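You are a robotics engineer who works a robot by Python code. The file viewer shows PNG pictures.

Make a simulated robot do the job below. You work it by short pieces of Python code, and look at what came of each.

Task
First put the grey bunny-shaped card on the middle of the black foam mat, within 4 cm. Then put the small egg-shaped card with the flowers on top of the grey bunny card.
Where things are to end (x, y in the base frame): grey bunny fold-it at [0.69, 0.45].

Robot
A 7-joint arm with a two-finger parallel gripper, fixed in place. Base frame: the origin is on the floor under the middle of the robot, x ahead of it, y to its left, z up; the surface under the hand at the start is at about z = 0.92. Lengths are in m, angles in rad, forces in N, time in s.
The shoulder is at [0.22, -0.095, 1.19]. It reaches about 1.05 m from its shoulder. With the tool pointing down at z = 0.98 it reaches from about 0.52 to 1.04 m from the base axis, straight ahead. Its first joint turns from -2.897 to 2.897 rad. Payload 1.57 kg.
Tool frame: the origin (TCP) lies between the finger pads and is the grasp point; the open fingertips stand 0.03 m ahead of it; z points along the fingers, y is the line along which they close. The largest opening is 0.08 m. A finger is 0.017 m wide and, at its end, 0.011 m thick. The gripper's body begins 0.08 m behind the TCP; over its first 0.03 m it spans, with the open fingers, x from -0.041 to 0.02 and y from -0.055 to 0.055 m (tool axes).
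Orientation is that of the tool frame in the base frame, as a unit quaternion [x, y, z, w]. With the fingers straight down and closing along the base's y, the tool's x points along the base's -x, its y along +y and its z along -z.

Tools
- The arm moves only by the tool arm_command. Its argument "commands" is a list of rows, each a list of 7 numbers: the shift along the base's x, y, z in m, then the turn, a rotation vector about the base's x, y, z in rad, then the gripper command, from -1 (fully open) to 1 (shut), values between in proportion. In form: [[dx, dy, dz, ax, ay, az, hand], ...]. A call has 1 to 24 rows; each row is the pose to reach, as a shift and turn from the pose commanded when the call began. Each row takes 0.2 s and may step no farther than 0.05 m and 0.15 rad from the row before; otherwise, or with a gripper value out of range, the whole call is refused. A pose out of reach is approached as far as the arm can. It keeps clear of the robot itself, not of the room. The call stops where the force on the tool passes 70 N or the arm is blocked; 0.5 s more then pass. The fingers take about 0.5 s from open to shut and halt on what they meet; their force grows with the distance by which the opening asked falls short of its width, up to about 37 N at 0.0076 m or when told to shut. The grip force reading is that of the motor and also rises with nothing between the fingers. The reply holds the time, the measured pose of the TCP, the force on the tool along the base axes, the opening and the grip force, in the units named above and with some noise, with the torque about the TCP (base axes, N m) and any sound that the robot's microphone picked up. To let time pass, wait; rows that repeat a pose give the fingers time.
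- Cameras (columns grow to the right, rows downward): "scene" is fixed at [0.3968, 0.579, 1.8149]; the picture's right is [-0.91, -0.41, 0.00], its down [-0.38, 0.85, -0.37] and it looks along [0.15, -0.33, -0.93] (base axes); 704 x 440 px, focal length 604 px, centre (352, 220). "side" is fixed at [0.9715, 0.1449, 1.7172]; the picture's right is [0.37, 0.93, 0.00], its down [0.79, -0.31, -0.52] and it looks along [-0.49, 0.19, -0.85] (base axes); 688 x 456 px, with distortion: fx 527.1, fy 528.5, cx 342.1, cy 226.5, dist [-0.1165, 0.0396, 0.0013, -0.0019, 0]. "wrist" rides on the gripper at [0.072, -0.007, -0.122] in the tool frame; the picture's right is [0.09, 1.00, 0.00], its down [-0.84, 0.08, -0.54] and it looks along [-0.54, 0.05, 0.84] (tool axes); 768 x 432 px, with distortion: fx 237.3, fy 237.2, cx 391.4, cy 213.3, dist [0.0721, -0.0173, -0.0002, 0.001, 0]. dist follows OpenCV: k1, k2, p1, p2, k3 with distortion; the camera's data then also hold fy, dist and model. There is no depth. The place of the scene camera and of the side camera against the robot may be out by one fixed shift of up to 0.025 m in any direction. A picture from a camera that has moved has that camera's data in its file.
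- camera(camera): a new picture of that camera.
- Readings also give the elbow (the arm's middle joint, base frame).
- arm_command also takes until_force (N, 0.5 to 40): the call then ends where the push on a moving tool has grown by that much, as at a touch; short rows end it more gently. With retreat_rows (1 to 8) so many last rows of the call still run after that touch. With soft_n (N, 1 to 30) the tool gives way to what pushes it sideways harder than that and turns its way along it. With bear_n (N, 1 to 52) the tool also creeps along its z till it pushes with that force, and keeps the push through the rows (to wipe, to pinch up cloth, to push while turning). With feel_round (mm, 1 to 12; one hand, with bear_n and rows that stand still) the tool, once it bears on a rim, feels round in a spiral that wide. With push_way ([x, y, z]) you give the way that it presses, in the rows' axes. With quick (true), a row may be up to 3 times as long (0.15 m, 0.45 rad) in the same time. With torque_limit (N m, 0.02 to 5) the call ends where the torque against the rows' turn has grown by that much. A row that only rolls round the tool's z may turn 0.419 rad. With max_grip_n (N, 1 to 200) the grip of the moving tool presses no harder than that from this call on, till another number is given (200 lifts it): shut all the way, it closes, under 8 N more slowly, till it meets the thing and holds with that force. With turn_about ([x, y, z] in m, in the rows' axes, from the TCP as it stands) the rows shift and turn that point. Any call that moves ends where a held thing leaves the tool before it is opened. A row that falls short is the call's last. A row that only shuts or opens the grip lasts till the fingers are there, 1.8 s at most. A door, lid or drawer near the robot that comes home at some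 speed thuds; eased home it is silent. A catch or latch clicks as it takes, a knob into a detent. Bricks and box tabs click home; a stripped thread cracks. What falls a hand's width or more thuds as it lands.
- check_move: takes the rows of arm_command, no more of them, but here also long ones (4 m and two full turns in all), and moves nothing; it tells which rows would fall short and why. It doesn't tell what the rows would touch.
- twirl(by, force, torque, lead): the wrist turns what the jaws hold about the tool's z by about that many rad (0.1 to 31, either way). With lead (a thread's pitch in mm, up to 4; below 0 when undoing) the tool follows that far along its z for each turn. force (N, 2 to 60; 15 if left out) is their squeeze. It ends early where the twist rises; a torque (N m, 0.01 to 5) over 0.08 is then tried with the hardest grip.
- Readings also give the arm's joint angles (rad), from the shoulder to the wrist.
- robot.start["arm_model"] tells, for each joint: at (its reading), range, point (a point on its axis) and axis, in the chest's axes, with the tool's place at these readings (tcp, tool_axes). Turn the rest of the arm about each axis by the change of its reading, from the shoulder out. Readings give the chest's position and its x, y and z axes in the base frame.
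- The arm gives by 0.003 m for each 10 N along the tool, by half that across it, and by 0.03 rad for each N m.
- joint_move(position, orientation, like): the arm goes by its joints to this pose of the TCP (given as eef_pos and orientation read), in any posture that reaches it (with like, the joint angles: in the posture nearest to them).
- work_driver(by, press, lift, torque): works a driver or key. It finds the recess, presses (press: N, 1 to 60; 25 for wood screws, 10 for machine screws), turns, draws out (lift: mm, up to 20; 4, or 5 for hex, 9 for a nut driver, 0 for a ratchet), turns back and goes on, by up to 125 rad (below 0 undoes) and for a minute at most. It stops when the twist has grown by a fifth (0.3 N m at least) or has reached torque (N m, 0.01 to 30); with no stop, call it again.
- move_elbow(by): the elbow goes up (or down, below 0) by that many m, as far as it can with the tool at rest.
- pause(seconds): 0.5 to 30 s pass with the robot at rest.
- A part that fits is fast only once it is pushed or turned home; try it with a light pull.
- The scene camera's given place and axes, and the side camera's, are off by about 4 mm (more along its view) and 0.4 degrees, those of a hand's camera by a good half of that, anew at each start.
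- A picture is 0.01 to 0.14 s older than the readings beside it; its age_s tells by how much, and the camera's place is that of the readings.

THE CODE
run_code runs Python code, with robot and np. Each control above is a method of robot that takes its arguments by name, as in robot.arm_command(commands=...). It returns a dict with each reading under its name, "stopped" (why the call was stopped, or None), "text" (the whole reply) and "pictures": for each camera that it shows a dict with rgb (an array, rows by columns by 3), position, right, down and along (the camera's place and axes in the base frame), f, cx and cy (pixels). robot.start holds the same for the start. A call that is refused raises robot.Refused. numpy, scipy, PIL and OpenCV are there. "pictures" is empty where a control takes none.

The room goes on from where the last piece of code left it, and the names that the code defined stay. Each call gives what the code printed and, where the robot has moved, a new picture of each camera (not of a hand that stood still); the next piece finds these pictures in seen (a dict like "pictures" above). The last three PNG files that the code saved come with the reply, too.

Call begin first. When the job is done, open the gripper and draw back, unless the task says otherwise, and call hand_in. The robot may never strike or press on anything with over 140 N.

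Request:
begin()

```text
The code runs in /workdir/runs/start0.
t: 0.0
eef_pos: [0.5235, 0.2486, 1.1498]
orientation: [-0.001, 1.0, 0.0, 0.0]
contact_force: [0.3, 0.8, 0.6]
torque: [-0.02, 0.01, 0.03]
gripper_width: 0.0798
grasp_force: 0.1
joint angles: [-0.869, 0.241, -0.019, 2.059, -0.255, 0.983, 0.583]
elbow: [0.312, 0.0153, 1.6017]
chest position: [0.2201, 0.0009, 1.1899]
chest axes: [[1.0, 0.0, -0.0008], [0.0, 1.0, -0.0001], [0.0008, 0.0001, 1.0]]
at 0 s; pictures: scene, wrist, side
```

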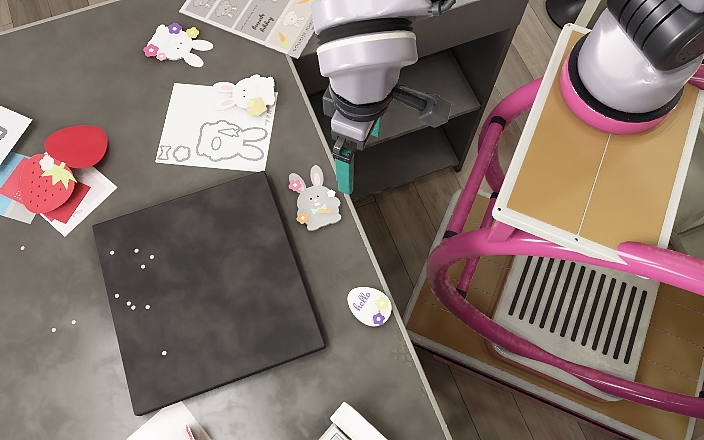

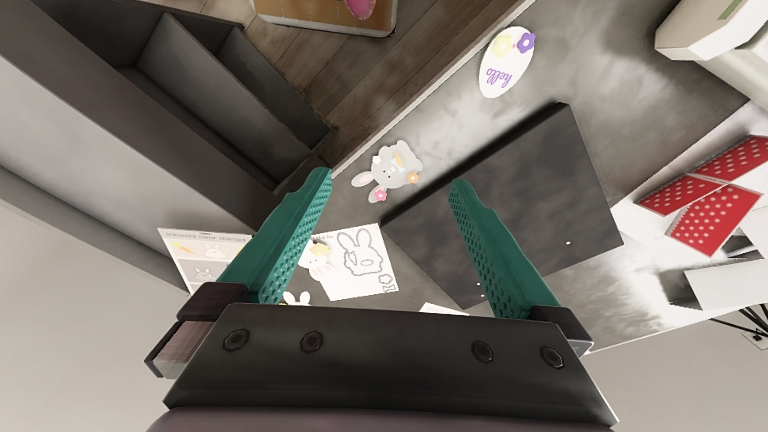

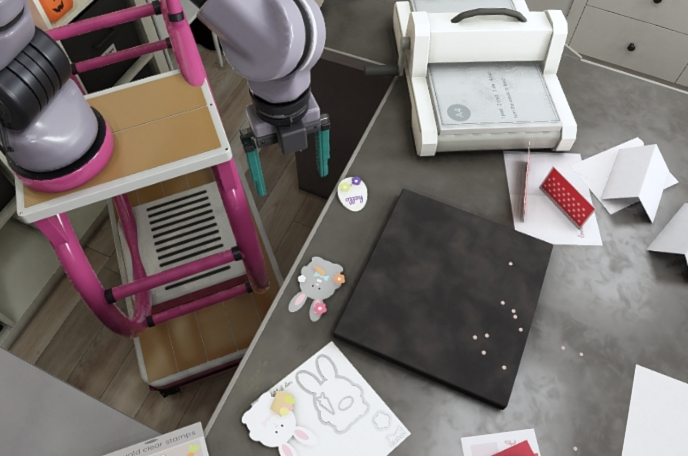

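```python
import cv2, os
from PIL import Image
print(robot.start.keys())
for k,v in robot.start['pictures'].items():
    print(k, {a:(b if a!='rgb' else b.shape) for a,b in v.items()})
print(robot.start['arm_model'])
P=robot.start['pictures']
def crop(p,x0,y0,x1,y1,s,name):
    im=Image.fromarray(p['rgb'][y0:y1,x0:x1]).resize(((x1-x0)*s,(y1-y0)*s),Image.BICUBIC); im.save(name)
crop(P['scene'],240,140,440,360,5,'a.png')
crop(P['side'],250,150,430,350,5,'b.png')
crop(P['wrist'],320,0,600,230,4,'c.png')
```

```text
dict_keys(['stopped', 'text', 't', 'eef_pos', 'orientation', 'contact_force', 'torque', 'gripper_width', 'grasp_force', 'joint angles', 'elbow', 'chest position', 'chest axes', 'pictures', 'arm_model'])
scene {'position': array([0.3968, 0.579 , 1.8149]), 'right': array([-0.911 , -0.4124,  0.    ]), 'down': array([-0.3839,  0.8481, -0.3651]), 'along': array([ 0.1506, -0.3326, -0.931 ]), 'f': 604.4, 'cx': 352.0, 'cy': 220.0, 'age_s': 0.067, 'rgb': (440, 704, 3)}
wrist {'position': array([0.4497, 0.2423, 1.2723]), 'right': array([-9.320e-02,  9.957e-01, -2.000e-04]), 'down': array([0.8363, 0.0784, 0.5426]), 'along': array([ 0.5403,  0.0504, -0.8399]), 'f': 237.3, 'cx': 391.4, 'cy': 213.3, 'fy': 237.2, 'dist': array([ 0.0721, -0.0173, -0.0002,  0.001 ,  0.    ]), 'model': 'radial', 'age_s': 0.049, 'rgb': (432, 768, 3)}
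side {'position': array([0.9715, 0.1449, 1.7172]), 'right': array([0.369 , 0.9294, 0.    ]), 'down': array([ 0.7915, -0.3143, -0.5241]), 'along': array([-0.4871,  0.1934, -0.8517]), 'f': 527.1, 'cx': 342.1, 'cy': 226.5, 'fy': 528.5, 'dist': array([-0.1165,  0.0396,  0.0013, -0.0019,  0.    ]), 'model': 'radial', 'age_s': 0.057, 'rgb': (456, 688, 3)}
{'at': [-0.8683, 0.24086, -0.0199, 2.05914, -0.25499, 0.9821, 0.58346], 'range': [[-2.86234, 2.86234], [-1.46608, 2.05949], [-2.56563, 2.56563], [0.03491, 2.56563], [-2.86234, 2.86234], [-2.86234, 2.86234], [-3.00197, 3.00197]], 'point': [[-0.0008, -0.0951, -0.1494], [-0.001, -0.0951, 0.0006], [0.019, -0.0714, 0.1273], [0.0917, 0.0135, 0.4131], [0.1706, 0.1027, 0.3613], [0.3005, 0.2489, 0.1868], [0.3005, 0.2489, 0.1168]], 'axis': [[0.0008, 0.0001, -1.0], [-0.7633, 0.6461, -0.0006], [0.1533, 0.1819, 0.9713], [-0.7507, 0.6607, -0.0053], [0.4957, 0.5579, -0.6657], [-0.4765, 0.7229, -0.5003], [0.0011, 0.0005, -1.0]], 'slides': [False, False, False, False, False, False, False], 'tcp': [0.3007, 0.249, -0.0382], 'tool_axes': [[-1.0, 0.0, -0.0011], [0.0, 1.0, 0.0005], [0.0011, 0.0005, -1.0]]}
at 0 s; pictures: a.png, b.png, c.png
```

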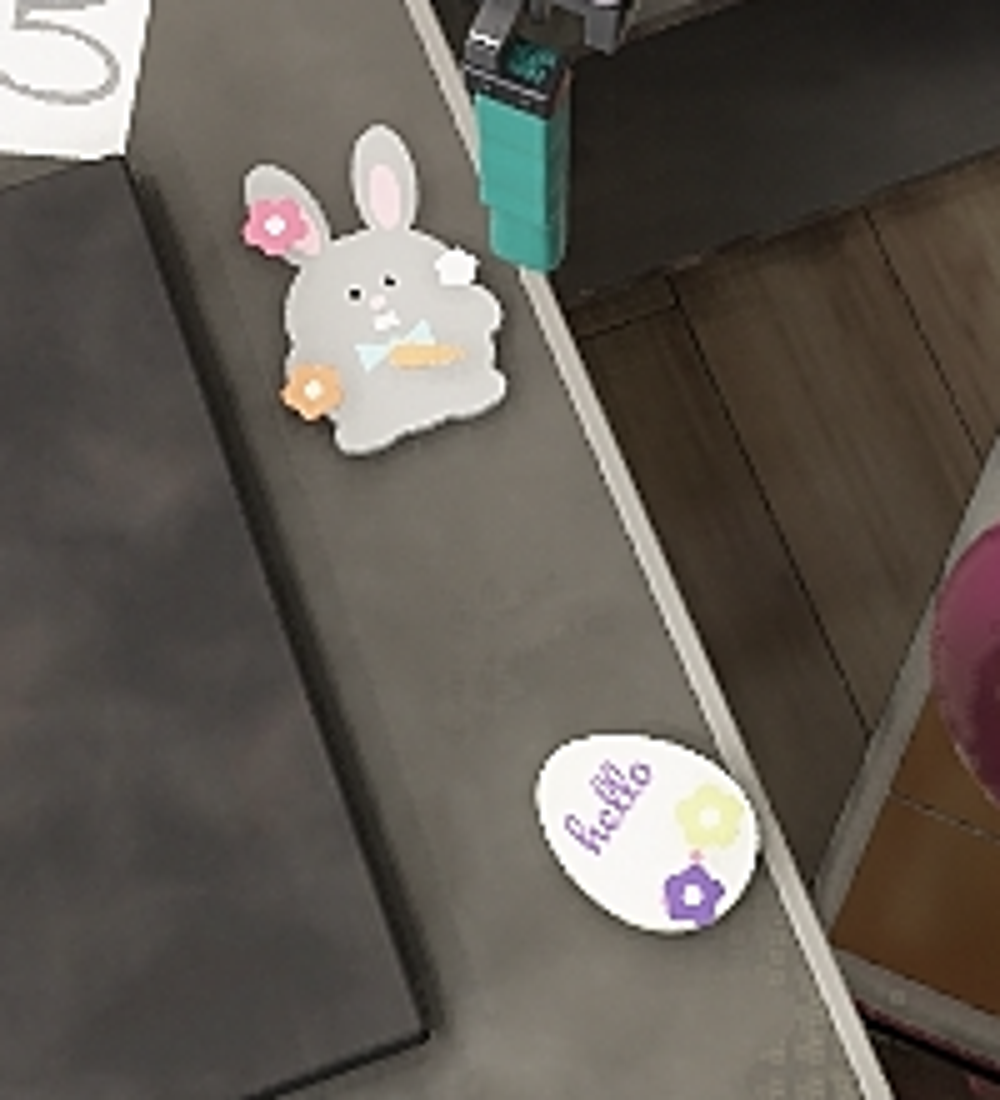

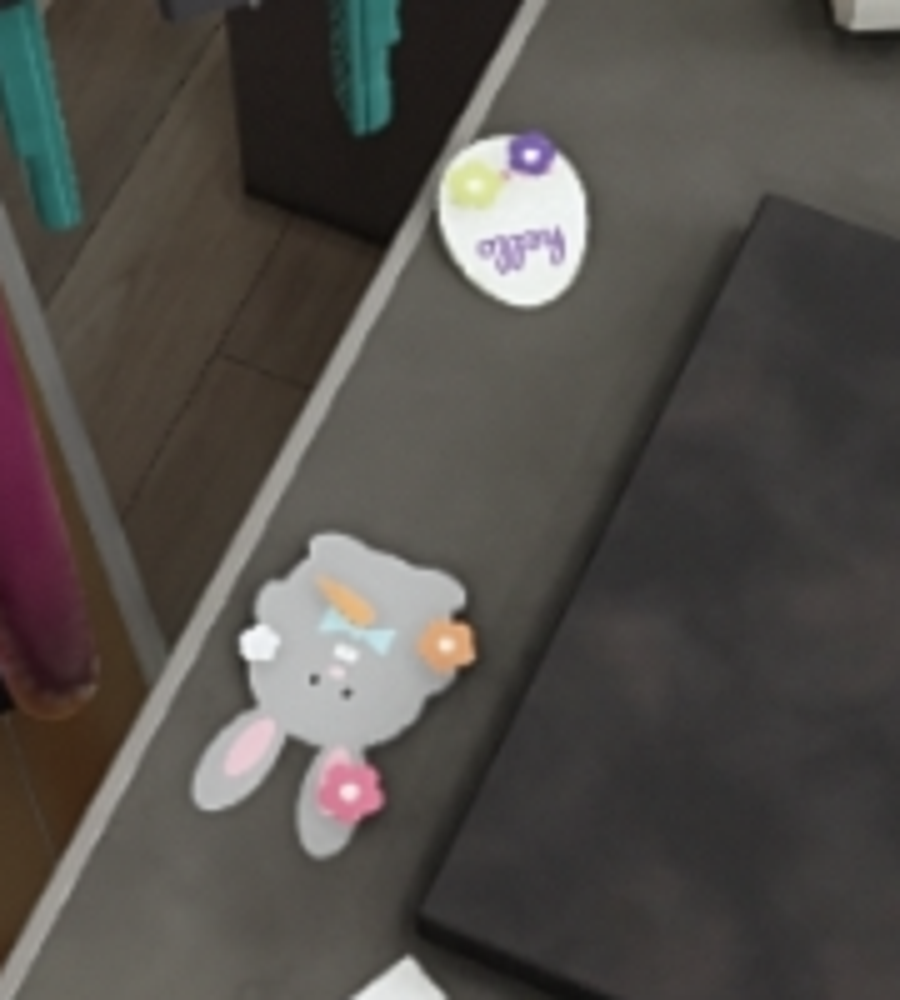

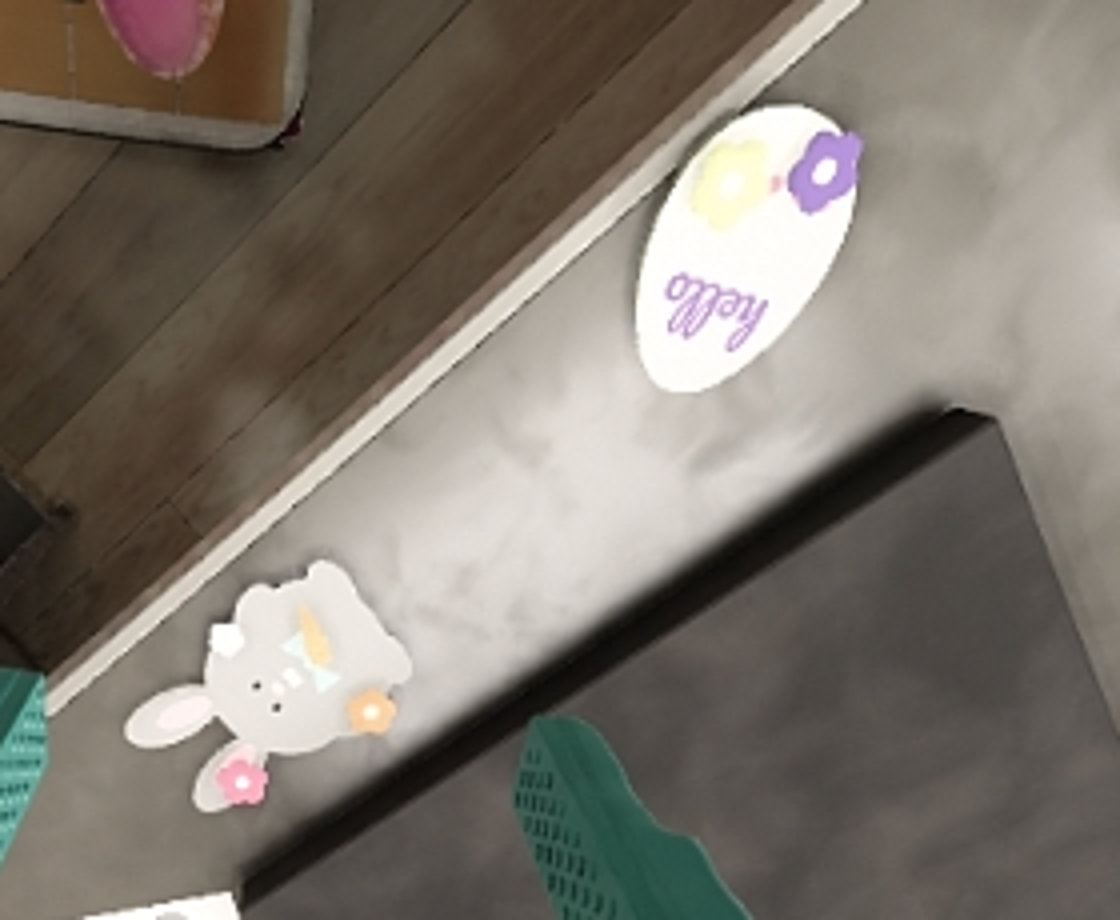

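```python
from scipy.spatial.transform import Rotation as Rot
np.set_printoptions(precision=4,suppress=True,linewidth=150)
def KD(p):
    K=np.array([[p['f'],0,p['cx']],[0,p.get('fy',p['f']),p['cy']],[0,0,1.]])
    return K,np.array(p.get('dist',np.zeros(5)),float)
def ray(p,u,v):
    K,D=KD(p)
    n=cv2.undistortPointsIter(np.array([[[u,v]]],float),K,D,None,None,(3,100,1e-9))[0,0]
    d=n[0]*np.array(p['right'])+n[1]*np.array(p['down'])+np.array(p['along'])
    return np.array(p['position']),d/np.linalg.norm(d)
def onz(p,u,v,z):
    o,d=ray(p,u,v); return o+d*(z-o[2])/d[2]
def proj(p,X):
    K,D=KD(p); X=np.atleast_2d(X)-np.array(p['position'])
    R=np.array([p['right'],p['down'],p['along']])
    c=X@R.T
    return cv2.projectPoints(c,np.zeros(3),np.zeros(3),K,D)[0][:,0]
def tri(obs):
    A=np.zeros((3,3));b=np.zeros(3);rs=[]
    for p,u,v in obs:
        o,d=ray(p,u,v);M=np.eye(3)-np.outer(d,d);A+=M;b+=M@o;rs.append((o,M))
    X=np.linalg.solve(A,b)
    return X,[float(np.linalg.norm(M@(X-o))) for o,M in rs]
sc=lambda u,v:(P['scene'],240+u/5-.5,140+v/5-.5)
si=lambda u,v:(P['side'],250+u/5-.5,150+v/5-.5)
wr=lambda u,v:(P['wrist'],320+u/4-.5,v/4-.5)
F={'pink':[(275,225),(350,792),(242,781)],'orange':[(313,390),(447,645),(371,712)],'purple':[(694,894),(532,155),(824,173)],'yellow':[(708,818),(475,185),(732,185)],'matc1':[(122,158),(420,912),(243,900)],'matc2':[(425,1030),(768,197),(997,422)],'eyeL':[(354,293),(347,692),(277,707)]}
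for k,(a,b,c) in F.items():
    print(k,tri([sc(*a),si(*b)]),tri([sc(*a),wr(*c)]),tri([si(*b),wr(*c)]))
    print('   z=.92',onz(*sc(*a),.92),onz(*si(*b),.92),onz(*wr(*c),.92))
def ortho(p,x0,x1,y0,y1,z,res=0.0005):
    # image: up=+x, left=+y
    xs=np.arange(x1,x0,-res);ys=np.arange(y1,y0,-res)
    X,Y=np.meshgrid(xs,ys,indexing='ij')
    pts=np.stack([X.ravel(),Y.ravel(),np.full(X.size,z)],1)
    K,D=KD(p);c=(pts-np.array(p['position']))@np.array([p['right'],p['down'],p['along']]).T
    x=c[:,0]/c[:,2];y=c[:,1]/c[:,2];r2=x*x+y*y
    rad=1+D[0]*r2+D[1]*r2*r2+D[4]*r2**3
    u=K[0,0]*(x*rad+2*D[2]*x*y+D[3]*(r2+2*x*x))+K[0,2]
    v=K[1,1]*(y*rad+D[2]*(r2+2*y*y)+2*D[3]*x*y)+K[1,2]
    bad=(c[:,2]<=0)|(r2>4);u[bad]=-10;v[bad]=-10
    return cv2.remap(p['rgb'],u.reshape(X.shape).astype(np.float32),v.reshape(X.shape).astype(np.float32),cv2.INTER_CUBIC)
def grid(im,x0,x1,y0,y1,res,step=0.02):
    im=im.copy();ov=im.copy()
    for x in np.arange(np.ceil(x0/step)*step,x1,step):
        r=int(round((x1-x)/res));cv2.line(ov,(0,r),(im.shape[1],r),(0,255,255),1);cv2.putText(im,'%.2f'%x,(2,r-2),0,0.4,(255,255,0),1);cv2.putText(ov,'%.2f'%x,(2,r-2),0,0.4,(255,255,0),1)
    for y in np.arange(np.ceil(y0/step)*step,y1,step):
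        c=int(round((y1-y)/res));cv2.line(ov,(c,0),(c,im.shape[0]),(0,255,255),1);cv2.putText(im,'%.2f'%y,(c+2,12),0,0.4,(255,255,0),1);cv2.putText(ov,'%.2f'%y,(c+2,12),0,0.4,(255,255,0),1)
    return cv2.addWeighted(im,0.7,ov,0.3,0)
def og(p,x0,x1,y0,y1,z,name,res=0.0005,step=0.02):
    im=grid(ortho(p,x0,x1,y0,y1,z,res),x0,x1,y0,y1,res,step)
    if name: Image.fromarray(im).save(name)
    return im
for k,n in zip(['scene','side','wrist'],'abc'):
    og(P[k],0.35,0.9,0.1,0.75,0.92,n+'.png',0.0006,0.05)
```

```text
pink (array([0.6495, 0.2381, 0.9217]), [0.004542960114954136, 0.004542960114954109]) (array([0.653 , 0.2387, 0.9056]), [0.0041218891706003066, 0.004121889170600223]) (array([0.6439, 0.2381, 0.9141]), [0.0027949674853747575, 0.0027949674853747506])
   z=.92 [0.6524 0.2413 0.92  ] [0.646  0.2346 0.92  ] [0.6411 0.2409 0.92  ]
orange (array([0.6126, 0.2859, 0.9236]), [0.004078431477539866, 0.004078431477539766]) (array([0.6119, 0.2893, 0.916 ]), [0.005077941605477561, 0.0050779416054777295]) (array([0.6064, 0.2875, 0.9159]), [0.003436357700561563, 0.003436357700561567])
   z=.92 [0.6157 0.2882 0.92  ] [0.6084 0.2833 0.92  ] [0.605  0.2904 0.92  ]
purple (array([0.4388, 0.3866, 0.9288]), [0.0025490698832517553, 0.002549069883251771]) (array([0.4331, 0.3899, 0.9396]), [0.006698666844744065, 0.0066986668447440246]) (array([0.426 , 0.3937, 0.916 ]), [0.005008491564446923, 0.005008491564446933])
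   z=.92 [0.4406 0.3869 0.92  ] [0.4311 0.3874 0.92  ] [0.4251 0.3973 0.92  ]
yellow (array([0.4436, 0.3628, 0.9278]), [0.003465584821147458, 0.0034655848211474277]) (array([0.4378, 0.3668, 0.9375]), [0.007322169082473636, 0.007322169082473477]) (array([0.4301, 0.369 , 0.9139]), [0.00487981906184173, 0.004879819061841767])
   z=.92 [0.446  0.3639 0.92  ] [0.4361 0.3623 0.92  ] [0.4297 0.3719 0.92  ]
matc1 (array([0.701 , 0.2426, 0.936 ]), [0.004472572899350454, 0.00447257289935048]) (array([0.706 , 0.2432, 0.9199]), [0.003662246374141674, 0.0036622463741417537]) (array([0.6958, 0.2427, 0.9286]), [0.002719981422770678, 0.0027199814227706898])
   z=.92 [0.709  0.2404 0.92  ] [0.6926 0.241  0.92  ] [0.7024 0.2455 0.92  ]
matc2 (array([0.4933, 0.4569, 0.9371]), [0.002442541544930297, 0.002442541544930382]) (array([0.4876, 0.4607, 0.95  ]), [0.005628804489929399, 0.005628804489929439]) (array([0.4854, 0.4633, 0.9338]), [0.006900775445794837, 0.006900775445794963])
   z=.92 [0.4966 0.4566 0.92  ] [0.4813 0.4618 0.92  ] [0.485  0.4805 0.92  ]
eyeL (array([0.6158, 0.2493, 0.9217]), [0.0043338187162359374, 0.004333818716235767]) (array([0.6167, 0.2509, 0.908 ]), [0.005121512345403723, 0.005121512345403651]) (array([0.6091, 0.25  , 0.9127]), [0.002881589031939395, 0.0028815890319394497])
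   z=.92 [0.6185 0.2525 0.92  ] [0.6122 0.2461 0.92  ] [0.6063 0.2526 0.92  ]
at 0 s; pictures: a.png, b.png, c.png
```

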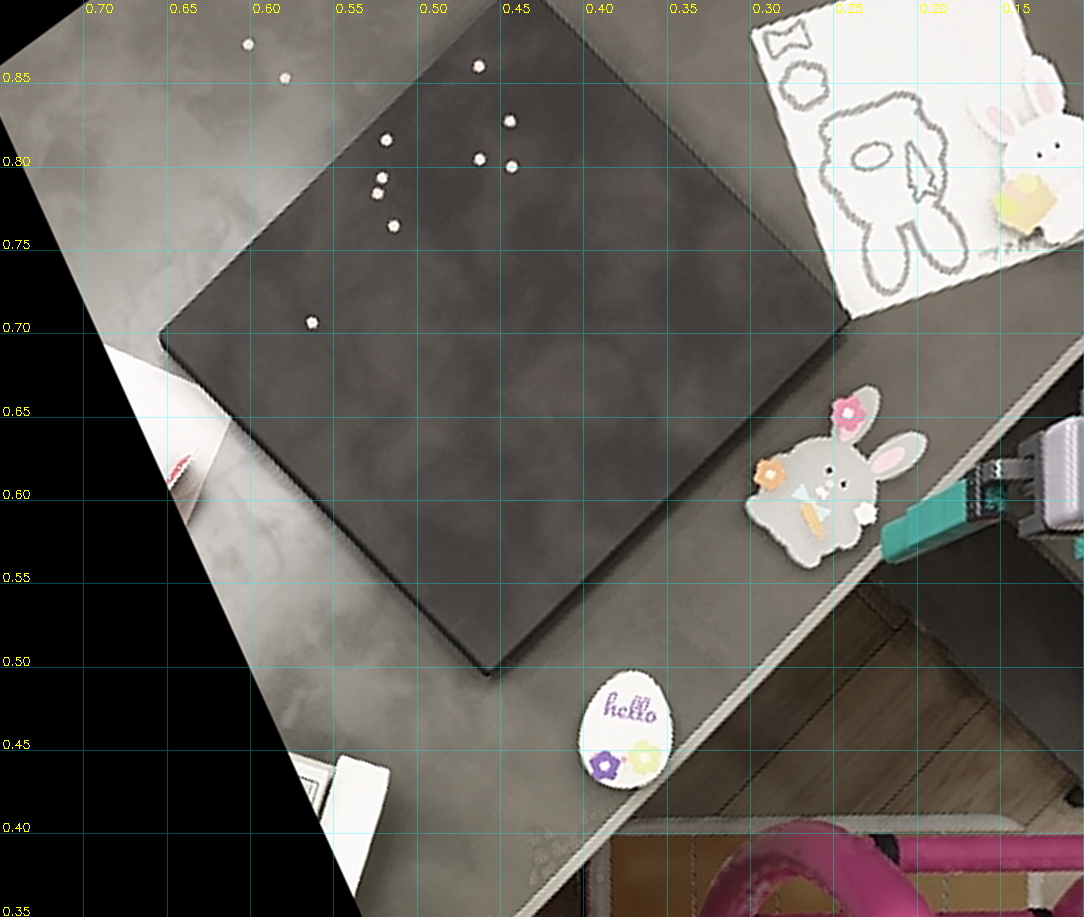

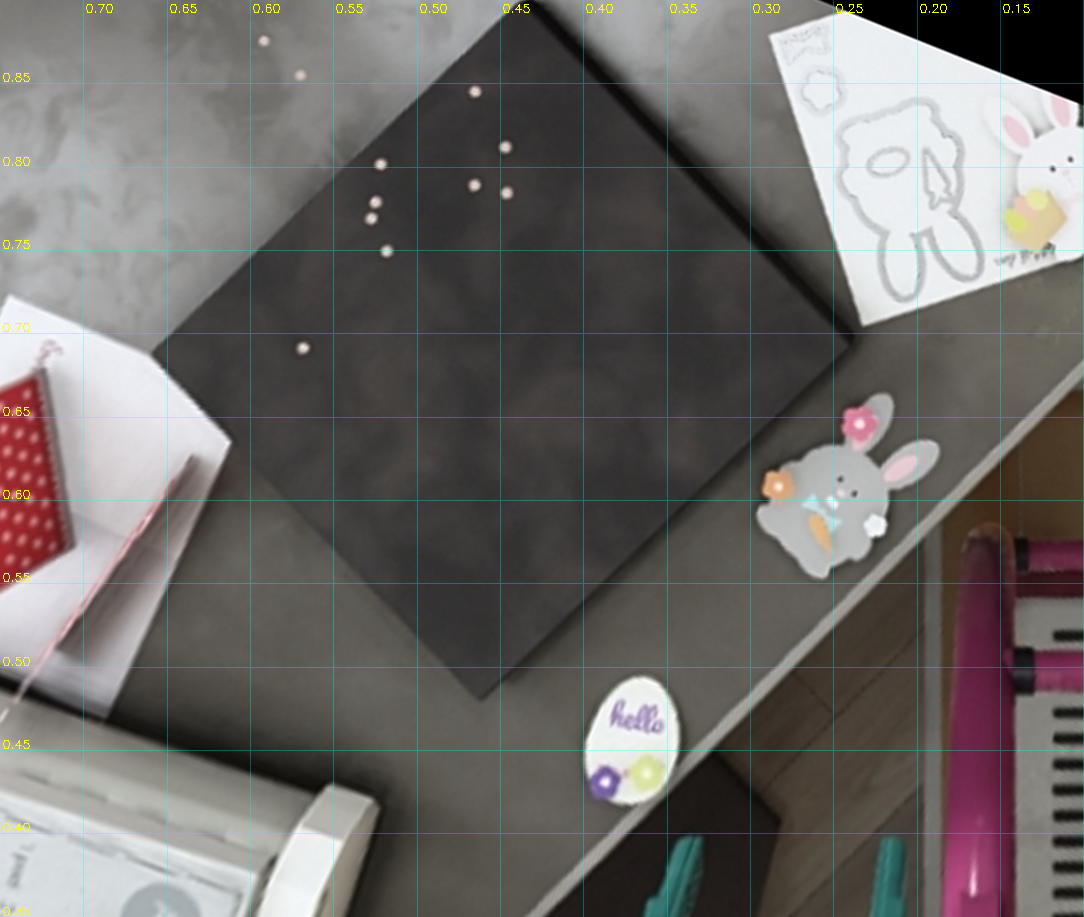

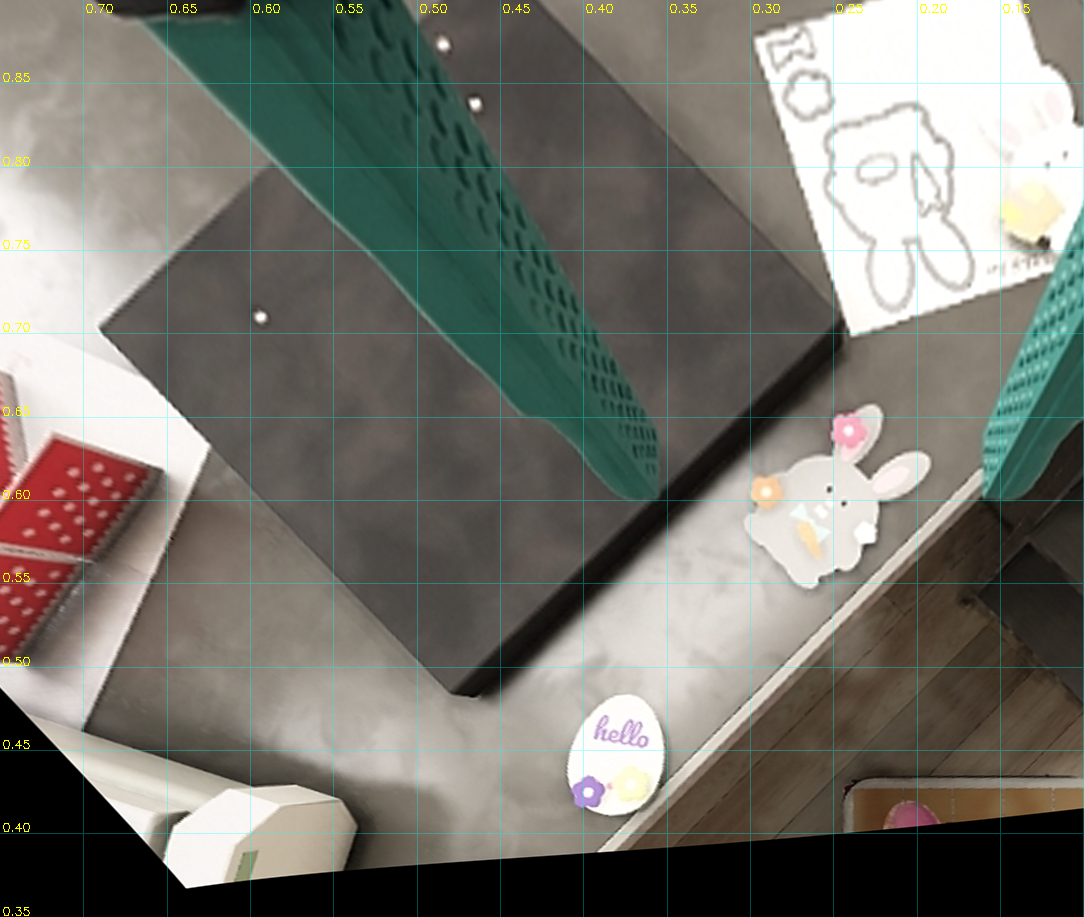

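```python
S={'r':robot.start,'g':-1.0}
def pose():
    r=S['r'];return np.array(r['eef_pos']),Rot.from_quat(r['orientation'])
R0=Rot.from_matrix(np.diag([-1.,1,-1]))
def Rdown(yaw): return Rot.from_euler('z',yaw,degrees=True)*R0
def show(r):
    R=Rot.from_quat(r['orientation'])
    print('t',r['t'],'pos',np.array(r['eef_pos']),'eul',(R*R0.inv()).as_euler('xyz',degrees=True).round(2),'F',r['contact_force'],'T',r['torque'],'w',r['gripper_width'],'gf',r['grasp_force'],'stop',r['stopped'])
    for l in r['text'].split('\n'):
        if 'sound' in l.lower() or 'heard' in l.lower(): print('   ',l)
def rows_to(p,R=None,g=None,step=0.03,astep=0.1,hold=1):
    p0,Rc=pose()
    d=np.array(p,float)-p0
    a=np.zeros(3) if R is None else (R*Rc.inv()).as_rotvec()
    n=int(max(1,np.ceil(np.linalg.norm(d)/step),np.ceil(np.linalg.norm(a)/astep)))
    g=S['g'] if g is None else g
    rows=[list(d*i/n)+list(a*i/n)+[g] for i in range(1,n+1)]
    return rows+[rows[-1]]*hold
def cmd(rows,quiet=False,**kw):
    r=robot.arm_command(commands=[[float(x) for x in row] for row in rows],**kw);S['r']=r;S['g']=rows[-1][6]
    if not quiet: show(r)
    return r
def goto(p,R=None,g=None,step=0.03,astep=0.1,hold=1,quiet=False,**kw):
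    rows=rows_to(p,R,g,step,astep,hold)
    assert len(rows)<=24,len(rows)
    return cmd(rows,quiet,**kw)
def rel(d,g=None,step=0.02,hold=1,**kw):
    d=np.array(d,float);n=int(max(1,np.ceil(np.linalg.norm(d)/step)));g=S['g'] if g is None else g
    rows=[list(d*i/n)+[0,0,0,g] for i in range(1,n+1)]
    return cmd(rows+[rows[-1]]*hold,**kw)
def cam(n):
    return robot.camera(camera=n)['pictures'][n]
W={}
r=goto([0.60,0.26,1.05],Rdown(-45))
print(r['text'], r['pictures'].keys())
W['b1']=cam('wrist')
r=goto([0.60,0.26,0.99],Rdown(-45))
W['b2']=cam('wrist')
print(r['joint angles'])
og(W['b1'],0.52,0.70,0.16,0.34,0.92,'a.png',0.0002,0.02)
og(W['b2'],0.52,0.70,0.16,0.34,0.92,'b.png',0.0002,0.02)
```

```text
t 3.0 pos [0.5973 0.2604 1.0493] eul [  0.15  -0.06 -45.18] F [0.6, -0.4, 0.0] T [-0.04, 0.01, -0.01] w 0.0798 gf 0.0 stop None
t: 3.0
eef_pos: [0.5973, 0.2604, 1.0493]
orientation: [0.384, 0.923, 0.001, 0.001]
contact_force: [0.6, -0.4, 0.0]
torque: [-0.04, 0.01, -0.01]
gripper_width: 0.0798
grasp_force: 0.0
joint angles: [-0.902, 0.508, -0.183, 1.965, -0.065, 0.787, 1.216]
elbow: [0.3807, 0.0925, 1.5508]
joints allow a turn about the tool's z of: [3.84, -5.061]
chest position: [0.2202, 0.0011, 1.1899]
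chest axes: [[1.0, 0.0, -0.0009], [0.0, 1.0, -0.0003], [0.0009, 0.0003, 1.0]] dict_keys([])
t 3.9 pos [0.6012 0.2607 0.9911] eul [ -0.11  -0.04 -45.03] F [-0.4, 0.7, 0.2] T [0.0, -0.03, 0.01] w 0.0798 gf 0.0 stop None
[-0.876, 0.614, -0.157, 1.976, 0.0, 0.654, 1.223]
at 4 s; pictures: scene, wrist, side, a.png, b.png
```

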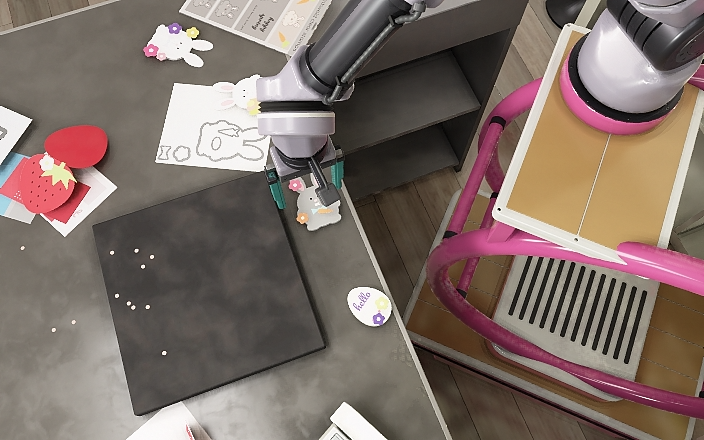

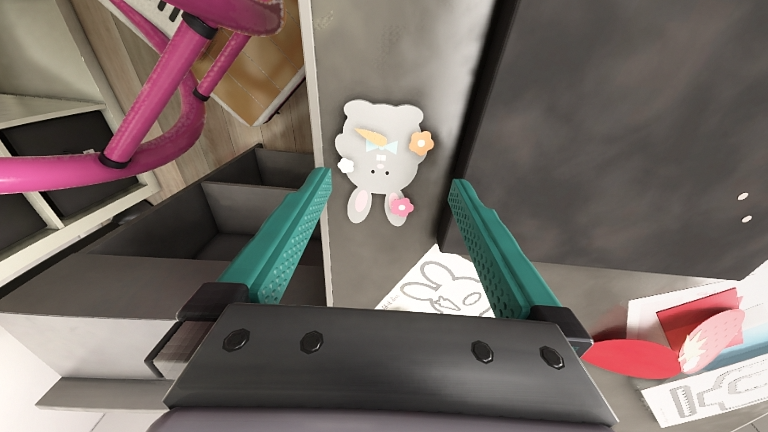

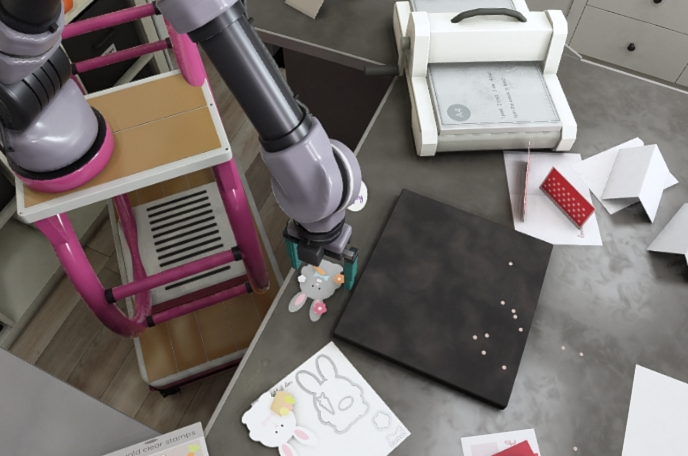

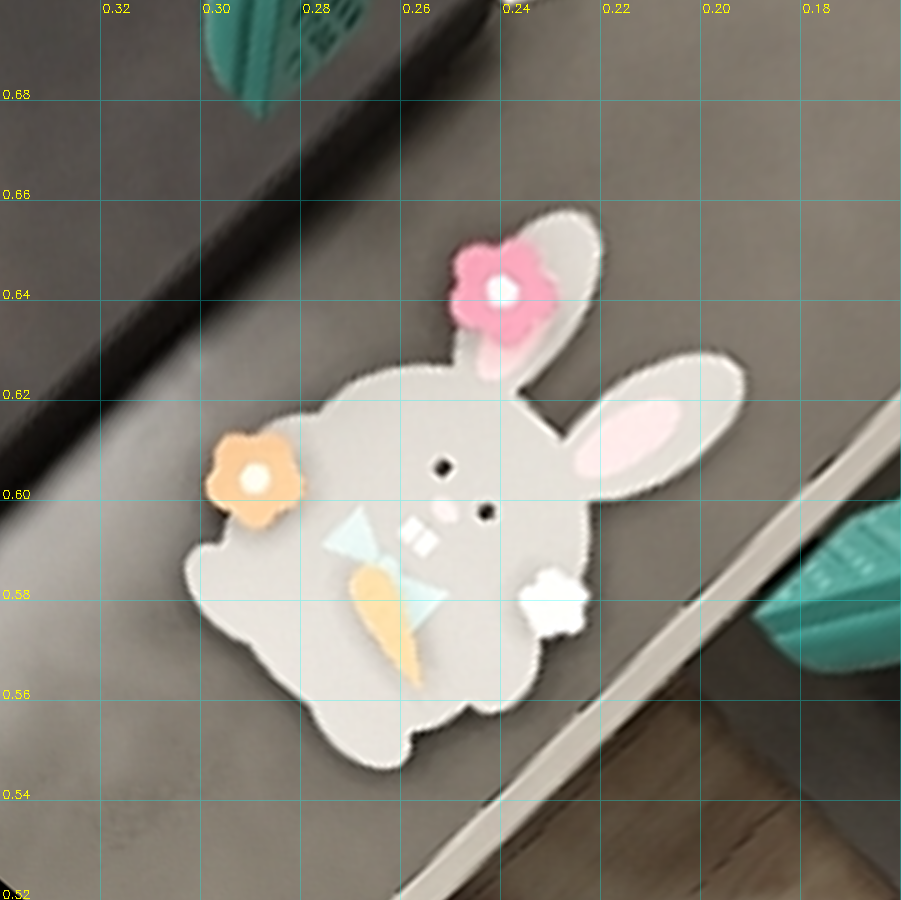

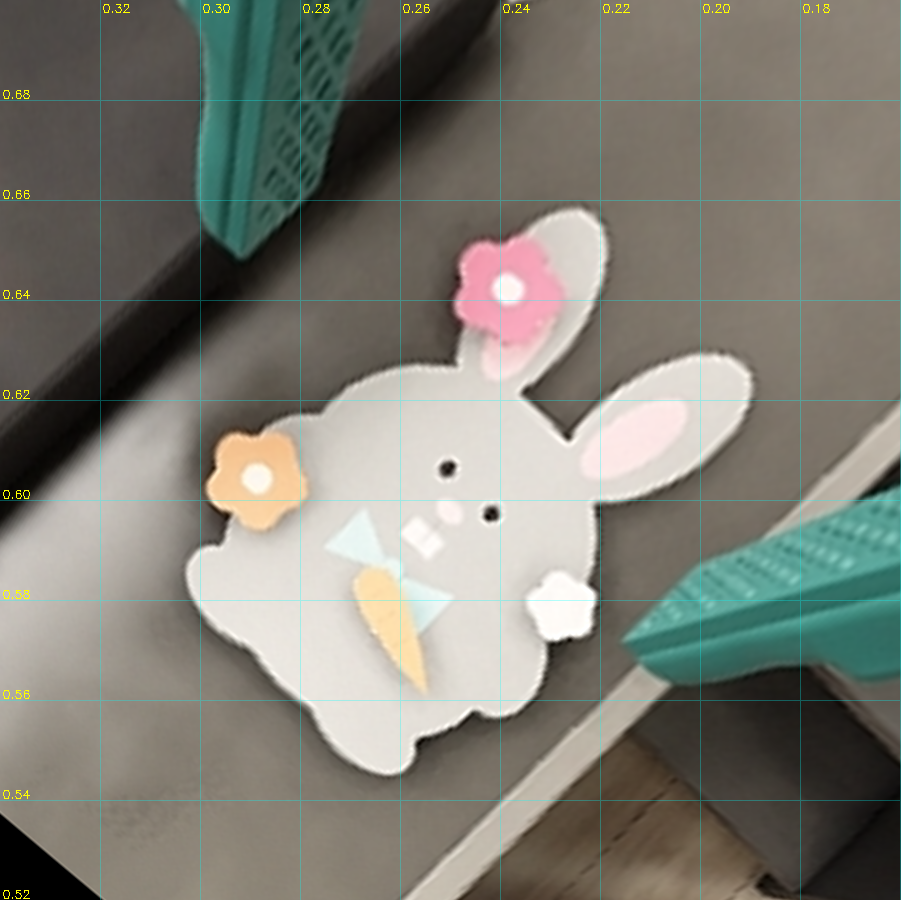

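```python
goto([0.53,0.335,0.99],Rdown(-45),g=1.0,hold=3)
W['b3']=cam('wrist')
goto([0.53,0.335,0.962],Rdown(-45),step=0.01,hold=2)
def probe(dz=0.018,n=24,f=2.5):
    rows=[[0,0,-dz*i/n,0,0,0,S['g']] for i in range(1,n+1)]
    return cmd(rows,until_force=f)
r=probe()
print(r['text'])
r=robot.pause(seconds=1);S['r']=r;show(r)
W['t1']=cam('wrist')
```

```text
t 5.8 pos [0.5296 0.3357 0.9912] eul [ -0.26   0.02 -45.03] F [0.4, -1.2, 0.4] T [0.04, 0.0, 0.02] w 0.0001 gf 29.0 stop None
t 6.9 pos [0.5303 0.3324 0.9619] eul [  0.15  -0.06 -45.03] F [0.2, 0.4, 0.0] T [0.0, 0.01, 0.0] w 0.0001 gf 28.7 stop None
t 11.1 pos [0.5306 0.3333 0.9499] eul [  0.15  -0.06 -45.03] F [0.6, 0.5, -0.3] T [0.01, 0.02, -0.05] w 0.0001 gf 29.1 stop stopped in row 18: the force on the tool changed by as much as was asked; the commanded pose now lies on the row's line, as far along as the tool got
t: 11.1
eef_pos: [0.5306, 0.3333, 0.9499]
orientation: [0.383, 0.924, 0.001, 0.001]
contact_force: [0.6, 0.5, -0.3]
torque: [0.01, 0.02, -0.05]
gripper_width: 0.0001
grasp_force: 29.1
joint angles: [-1.065, 0.703, -0.152, 1.955, 0.054, 0.572, 1.412]
elbow: [0.3753, 0.1744, 1.5007]
joints allow a turn about the tool's z of: [3.316, -5.236]
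chest position: [0.2201, 0.0014, 1.1899]
chest axes: [[1.0, 0.0, -0.0009], [0.0, 1.0, -0.0005], [0.0009, 0.0005, 1.0]]
stopped in row 18: the force on the tool changed by as much as was asked; the commanded pose now lies on the row's line, as far along as the tool got
t 12.1 pos [0.5306 0.3333 0.95  ] eul [  0.15  -0.06 -45.03] F [-0.5, 1.2, 0.0] T [-0.01, -0.02, 0.04] w 0.0001 gf 28.9 stop None
at 12 s; pictures: scene, wrist, side
```

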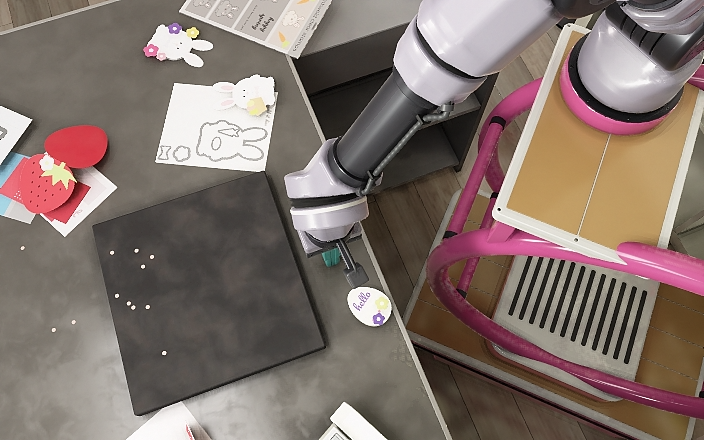

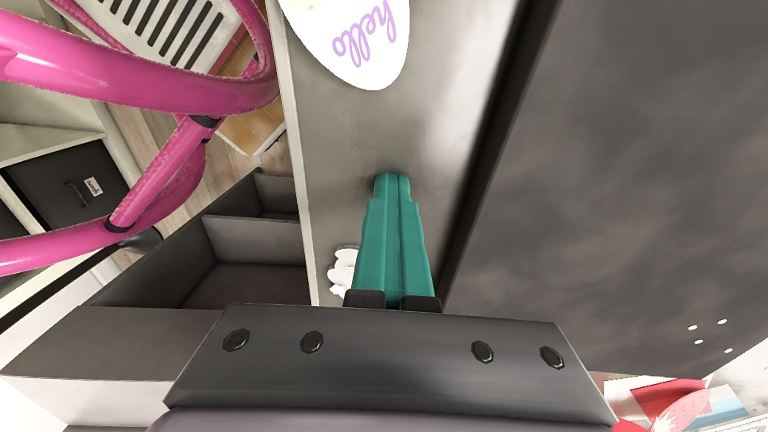

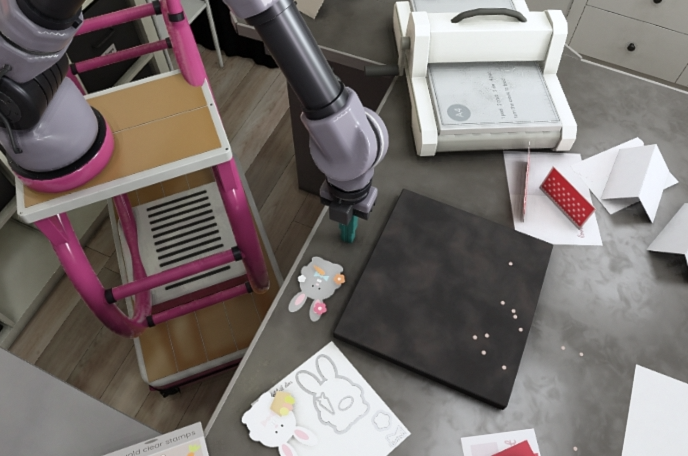

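```python
for i in range(4):
    rel([0,0,-0.0005],hold=3)
rel([0,0,0.04],step=0.02)
```

```text
t 12.9 pos [0.5306 0.3333 0.9499] eul [  0.15  -0.06 -45.03] F [1.3, -0.7, 2.0] T [-0.01, 0.04, 0.01] w 0.0001 gf 29.1 stop None
t 13.8 pos [0.5307 0.3333 0.9499] eul [  0.15  -0.06 -45.03] F [-0.2, -0.2, 3.4] T [0.02, 0.03, 0.03] w 0.0001 gf 28.7 stop None
t 14.7 pos [0.5307 0.3333 0.9499] eul [  0.15  -0.06 -45.03] F [-0.2, -0.3, 5.5] T [-0.03, 0.06, 0.0] w 0.0001 gf 29.2 stop None
t 15.6 pos [0.5307 0.3333 0.9499] eul [  0.15  -0.06 -45.03] F [1.2, -0.1, 5.8] T [-0.01, 0.05, 0.02] w 0.0001 gf 29.2 stop None
t 16.5 pos [0.5309 0.3326 0.9885] eul [  0.15  -0.06 -45.03] F [0.6, -0.1, -0.1] T [-0.02, 0.03, -0.04] w 0.0001 gf 28.9 stop None
at 17 s; pictures: scene, wrist, side
```

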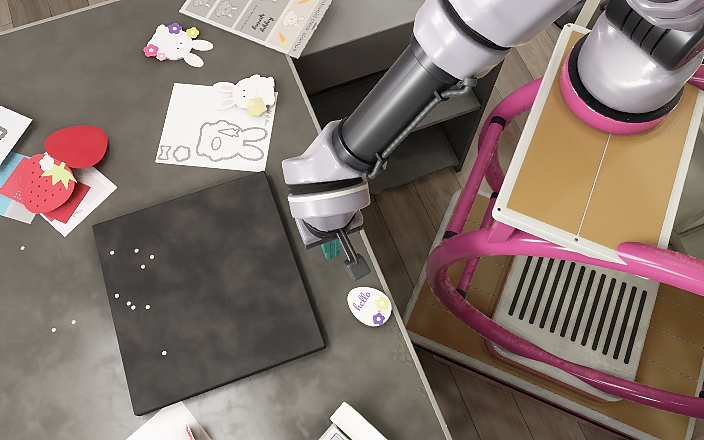

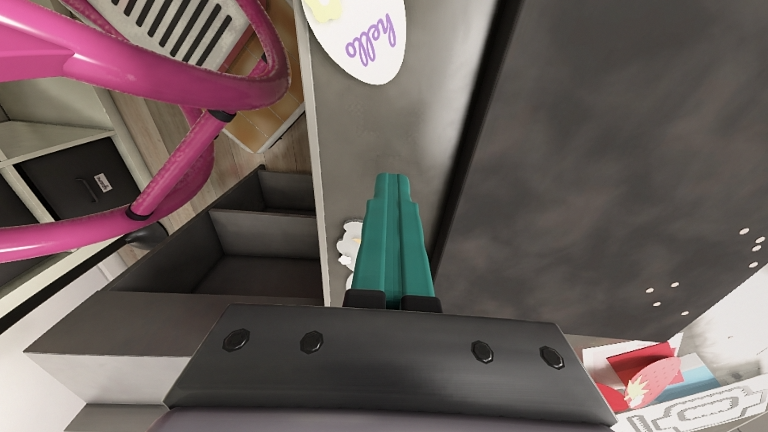

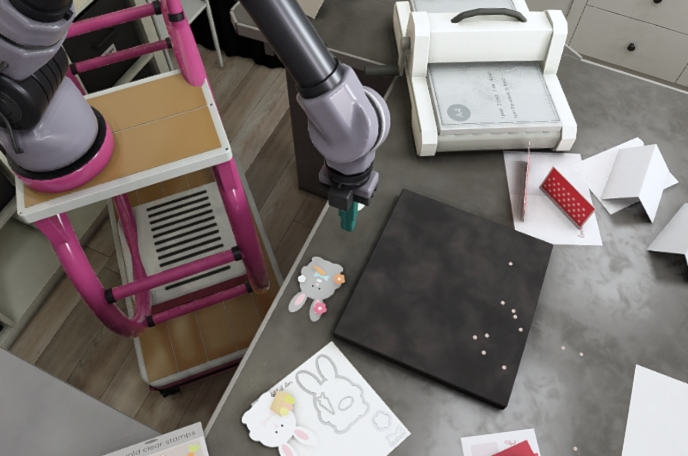

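```python
ZT=0.9499
def Rt(yaw,pitch=0,roll=0): return Rdown(yaw)*Rot.from_euler('y',pitch,degrees=True)*Rot.from_euler('x',roll,degrees=True)
R=Rt(-45,-35);print(R.as_matrix())
tgt=[0.585,0.27,0.98]
print(robot.check_move(commands=[[float(x) for x in r_] for r_ in rows_to(tgt,R,g=-1)])['text'])
print('cam',np.array(tgt)+R.apply([0.072,-0.007,-0.122]))
```

```text
[[-0.5792  0.7071  0.4056]
 [ 0.5792  0.7071 -0.4056]
 [-0.5736  0.     -0.8192]]
every row is in reach
cam [0.4889 0.3562 1.0386]
at 17 s; pictures: scene, wrist, side
```

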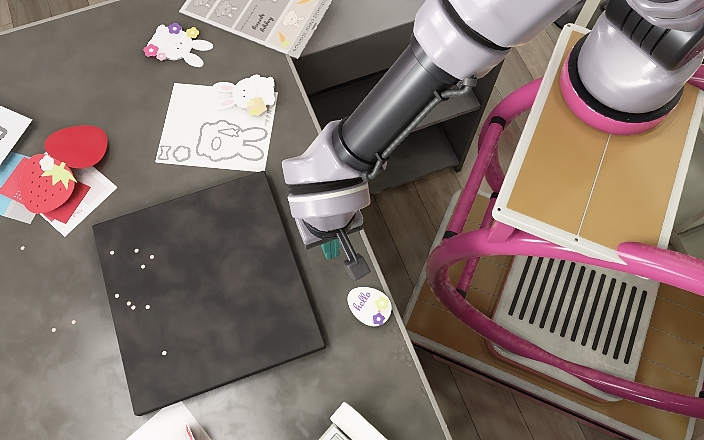

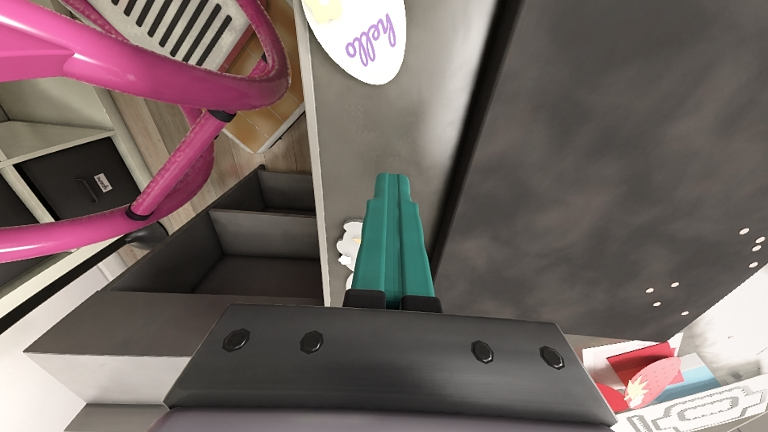

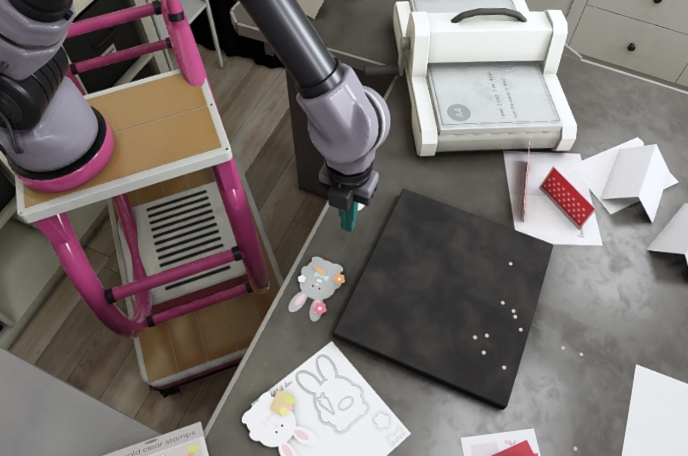

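```python
goto([0.59,0.26,0.985],Rt(-45,-35),g=-1,hold=2)
goto([0.592,0.257,0.965],Rt(-45,-35),g=-1,hold=2)
W['b4']=cam('wrist')
crop(W['b4'],300,100,480,240,6,'a.png')
print(S['r']['joint angles'])
```

```text
t 18.4 pos [0.5895 0.2604 0.9846] eul [  0.27 -34.66 -45.05] F [0.2, -0.4, 0.4] T [0.01, -0.01, -0.01] w 0.08 gf 0.0 stop None
t 19.1 pos [0.5921 0.2564 0.9635] eul [ -0.2  -35.05 -44.68] F [0.2, 0.2, 0.0] T [0.02, 0.0, -0.03] w 0.08 gf 0.0 stop None
[-1.513, 0.874, -0.66, 1.96, -0.368, 0.681, 1.791]
at 19 s; pictures: scene, wrist, side, a.png
```

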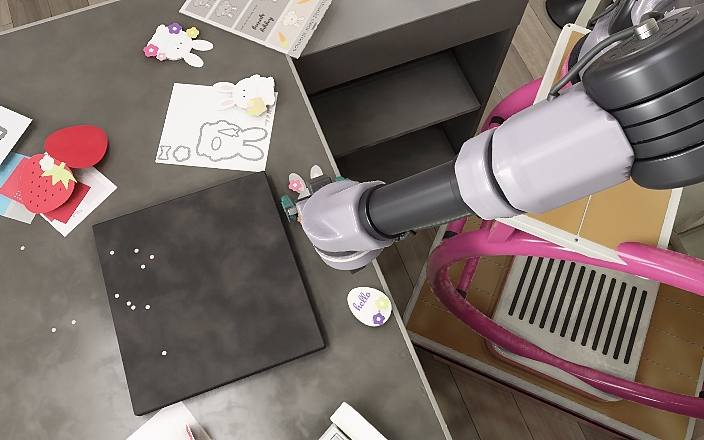

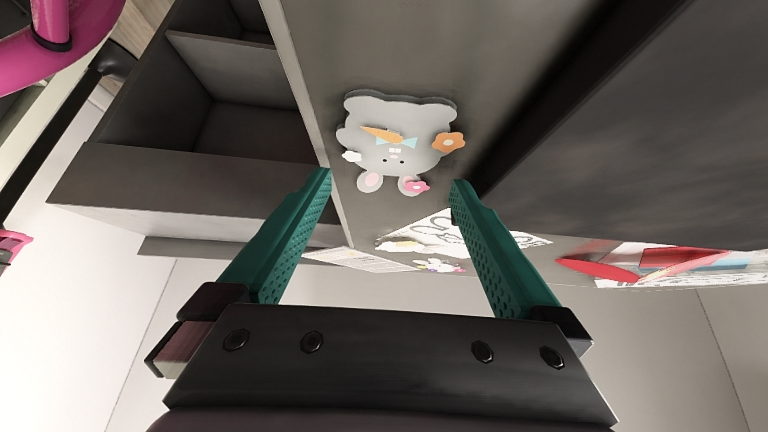

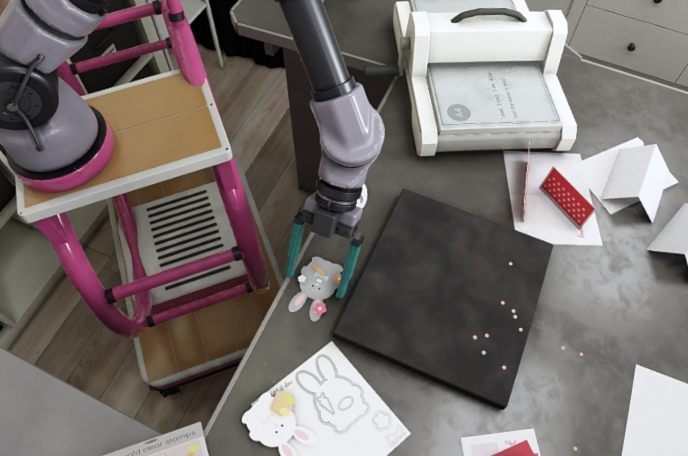

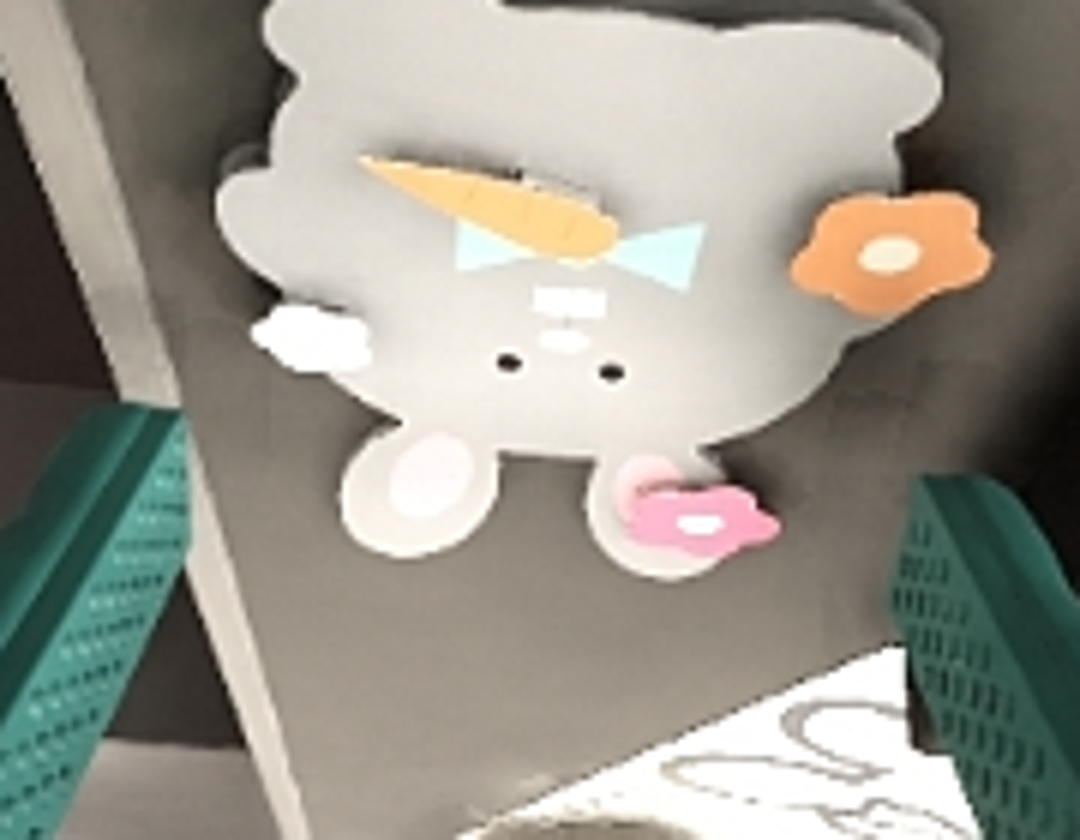

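```python
def cropg(p,x0,y0,x1,y1,s,name,gam=0.6):
    im=(255*(p['rgb'][y0:y1,x0:x1]/255.)**gam).astype(np.uint8)
    Image.fromarray(im).resize(((x1-x0)*s,(y1-y0)*s),Image.BICUBIC).save(name)
cropg(W['b4'],325,75,475,205,8,'a.png')
cropg(W['b2'],320,90,450,235,8,'b.png',1.0)
```

```text
at 19 s; pictures: a.png, b.png
```

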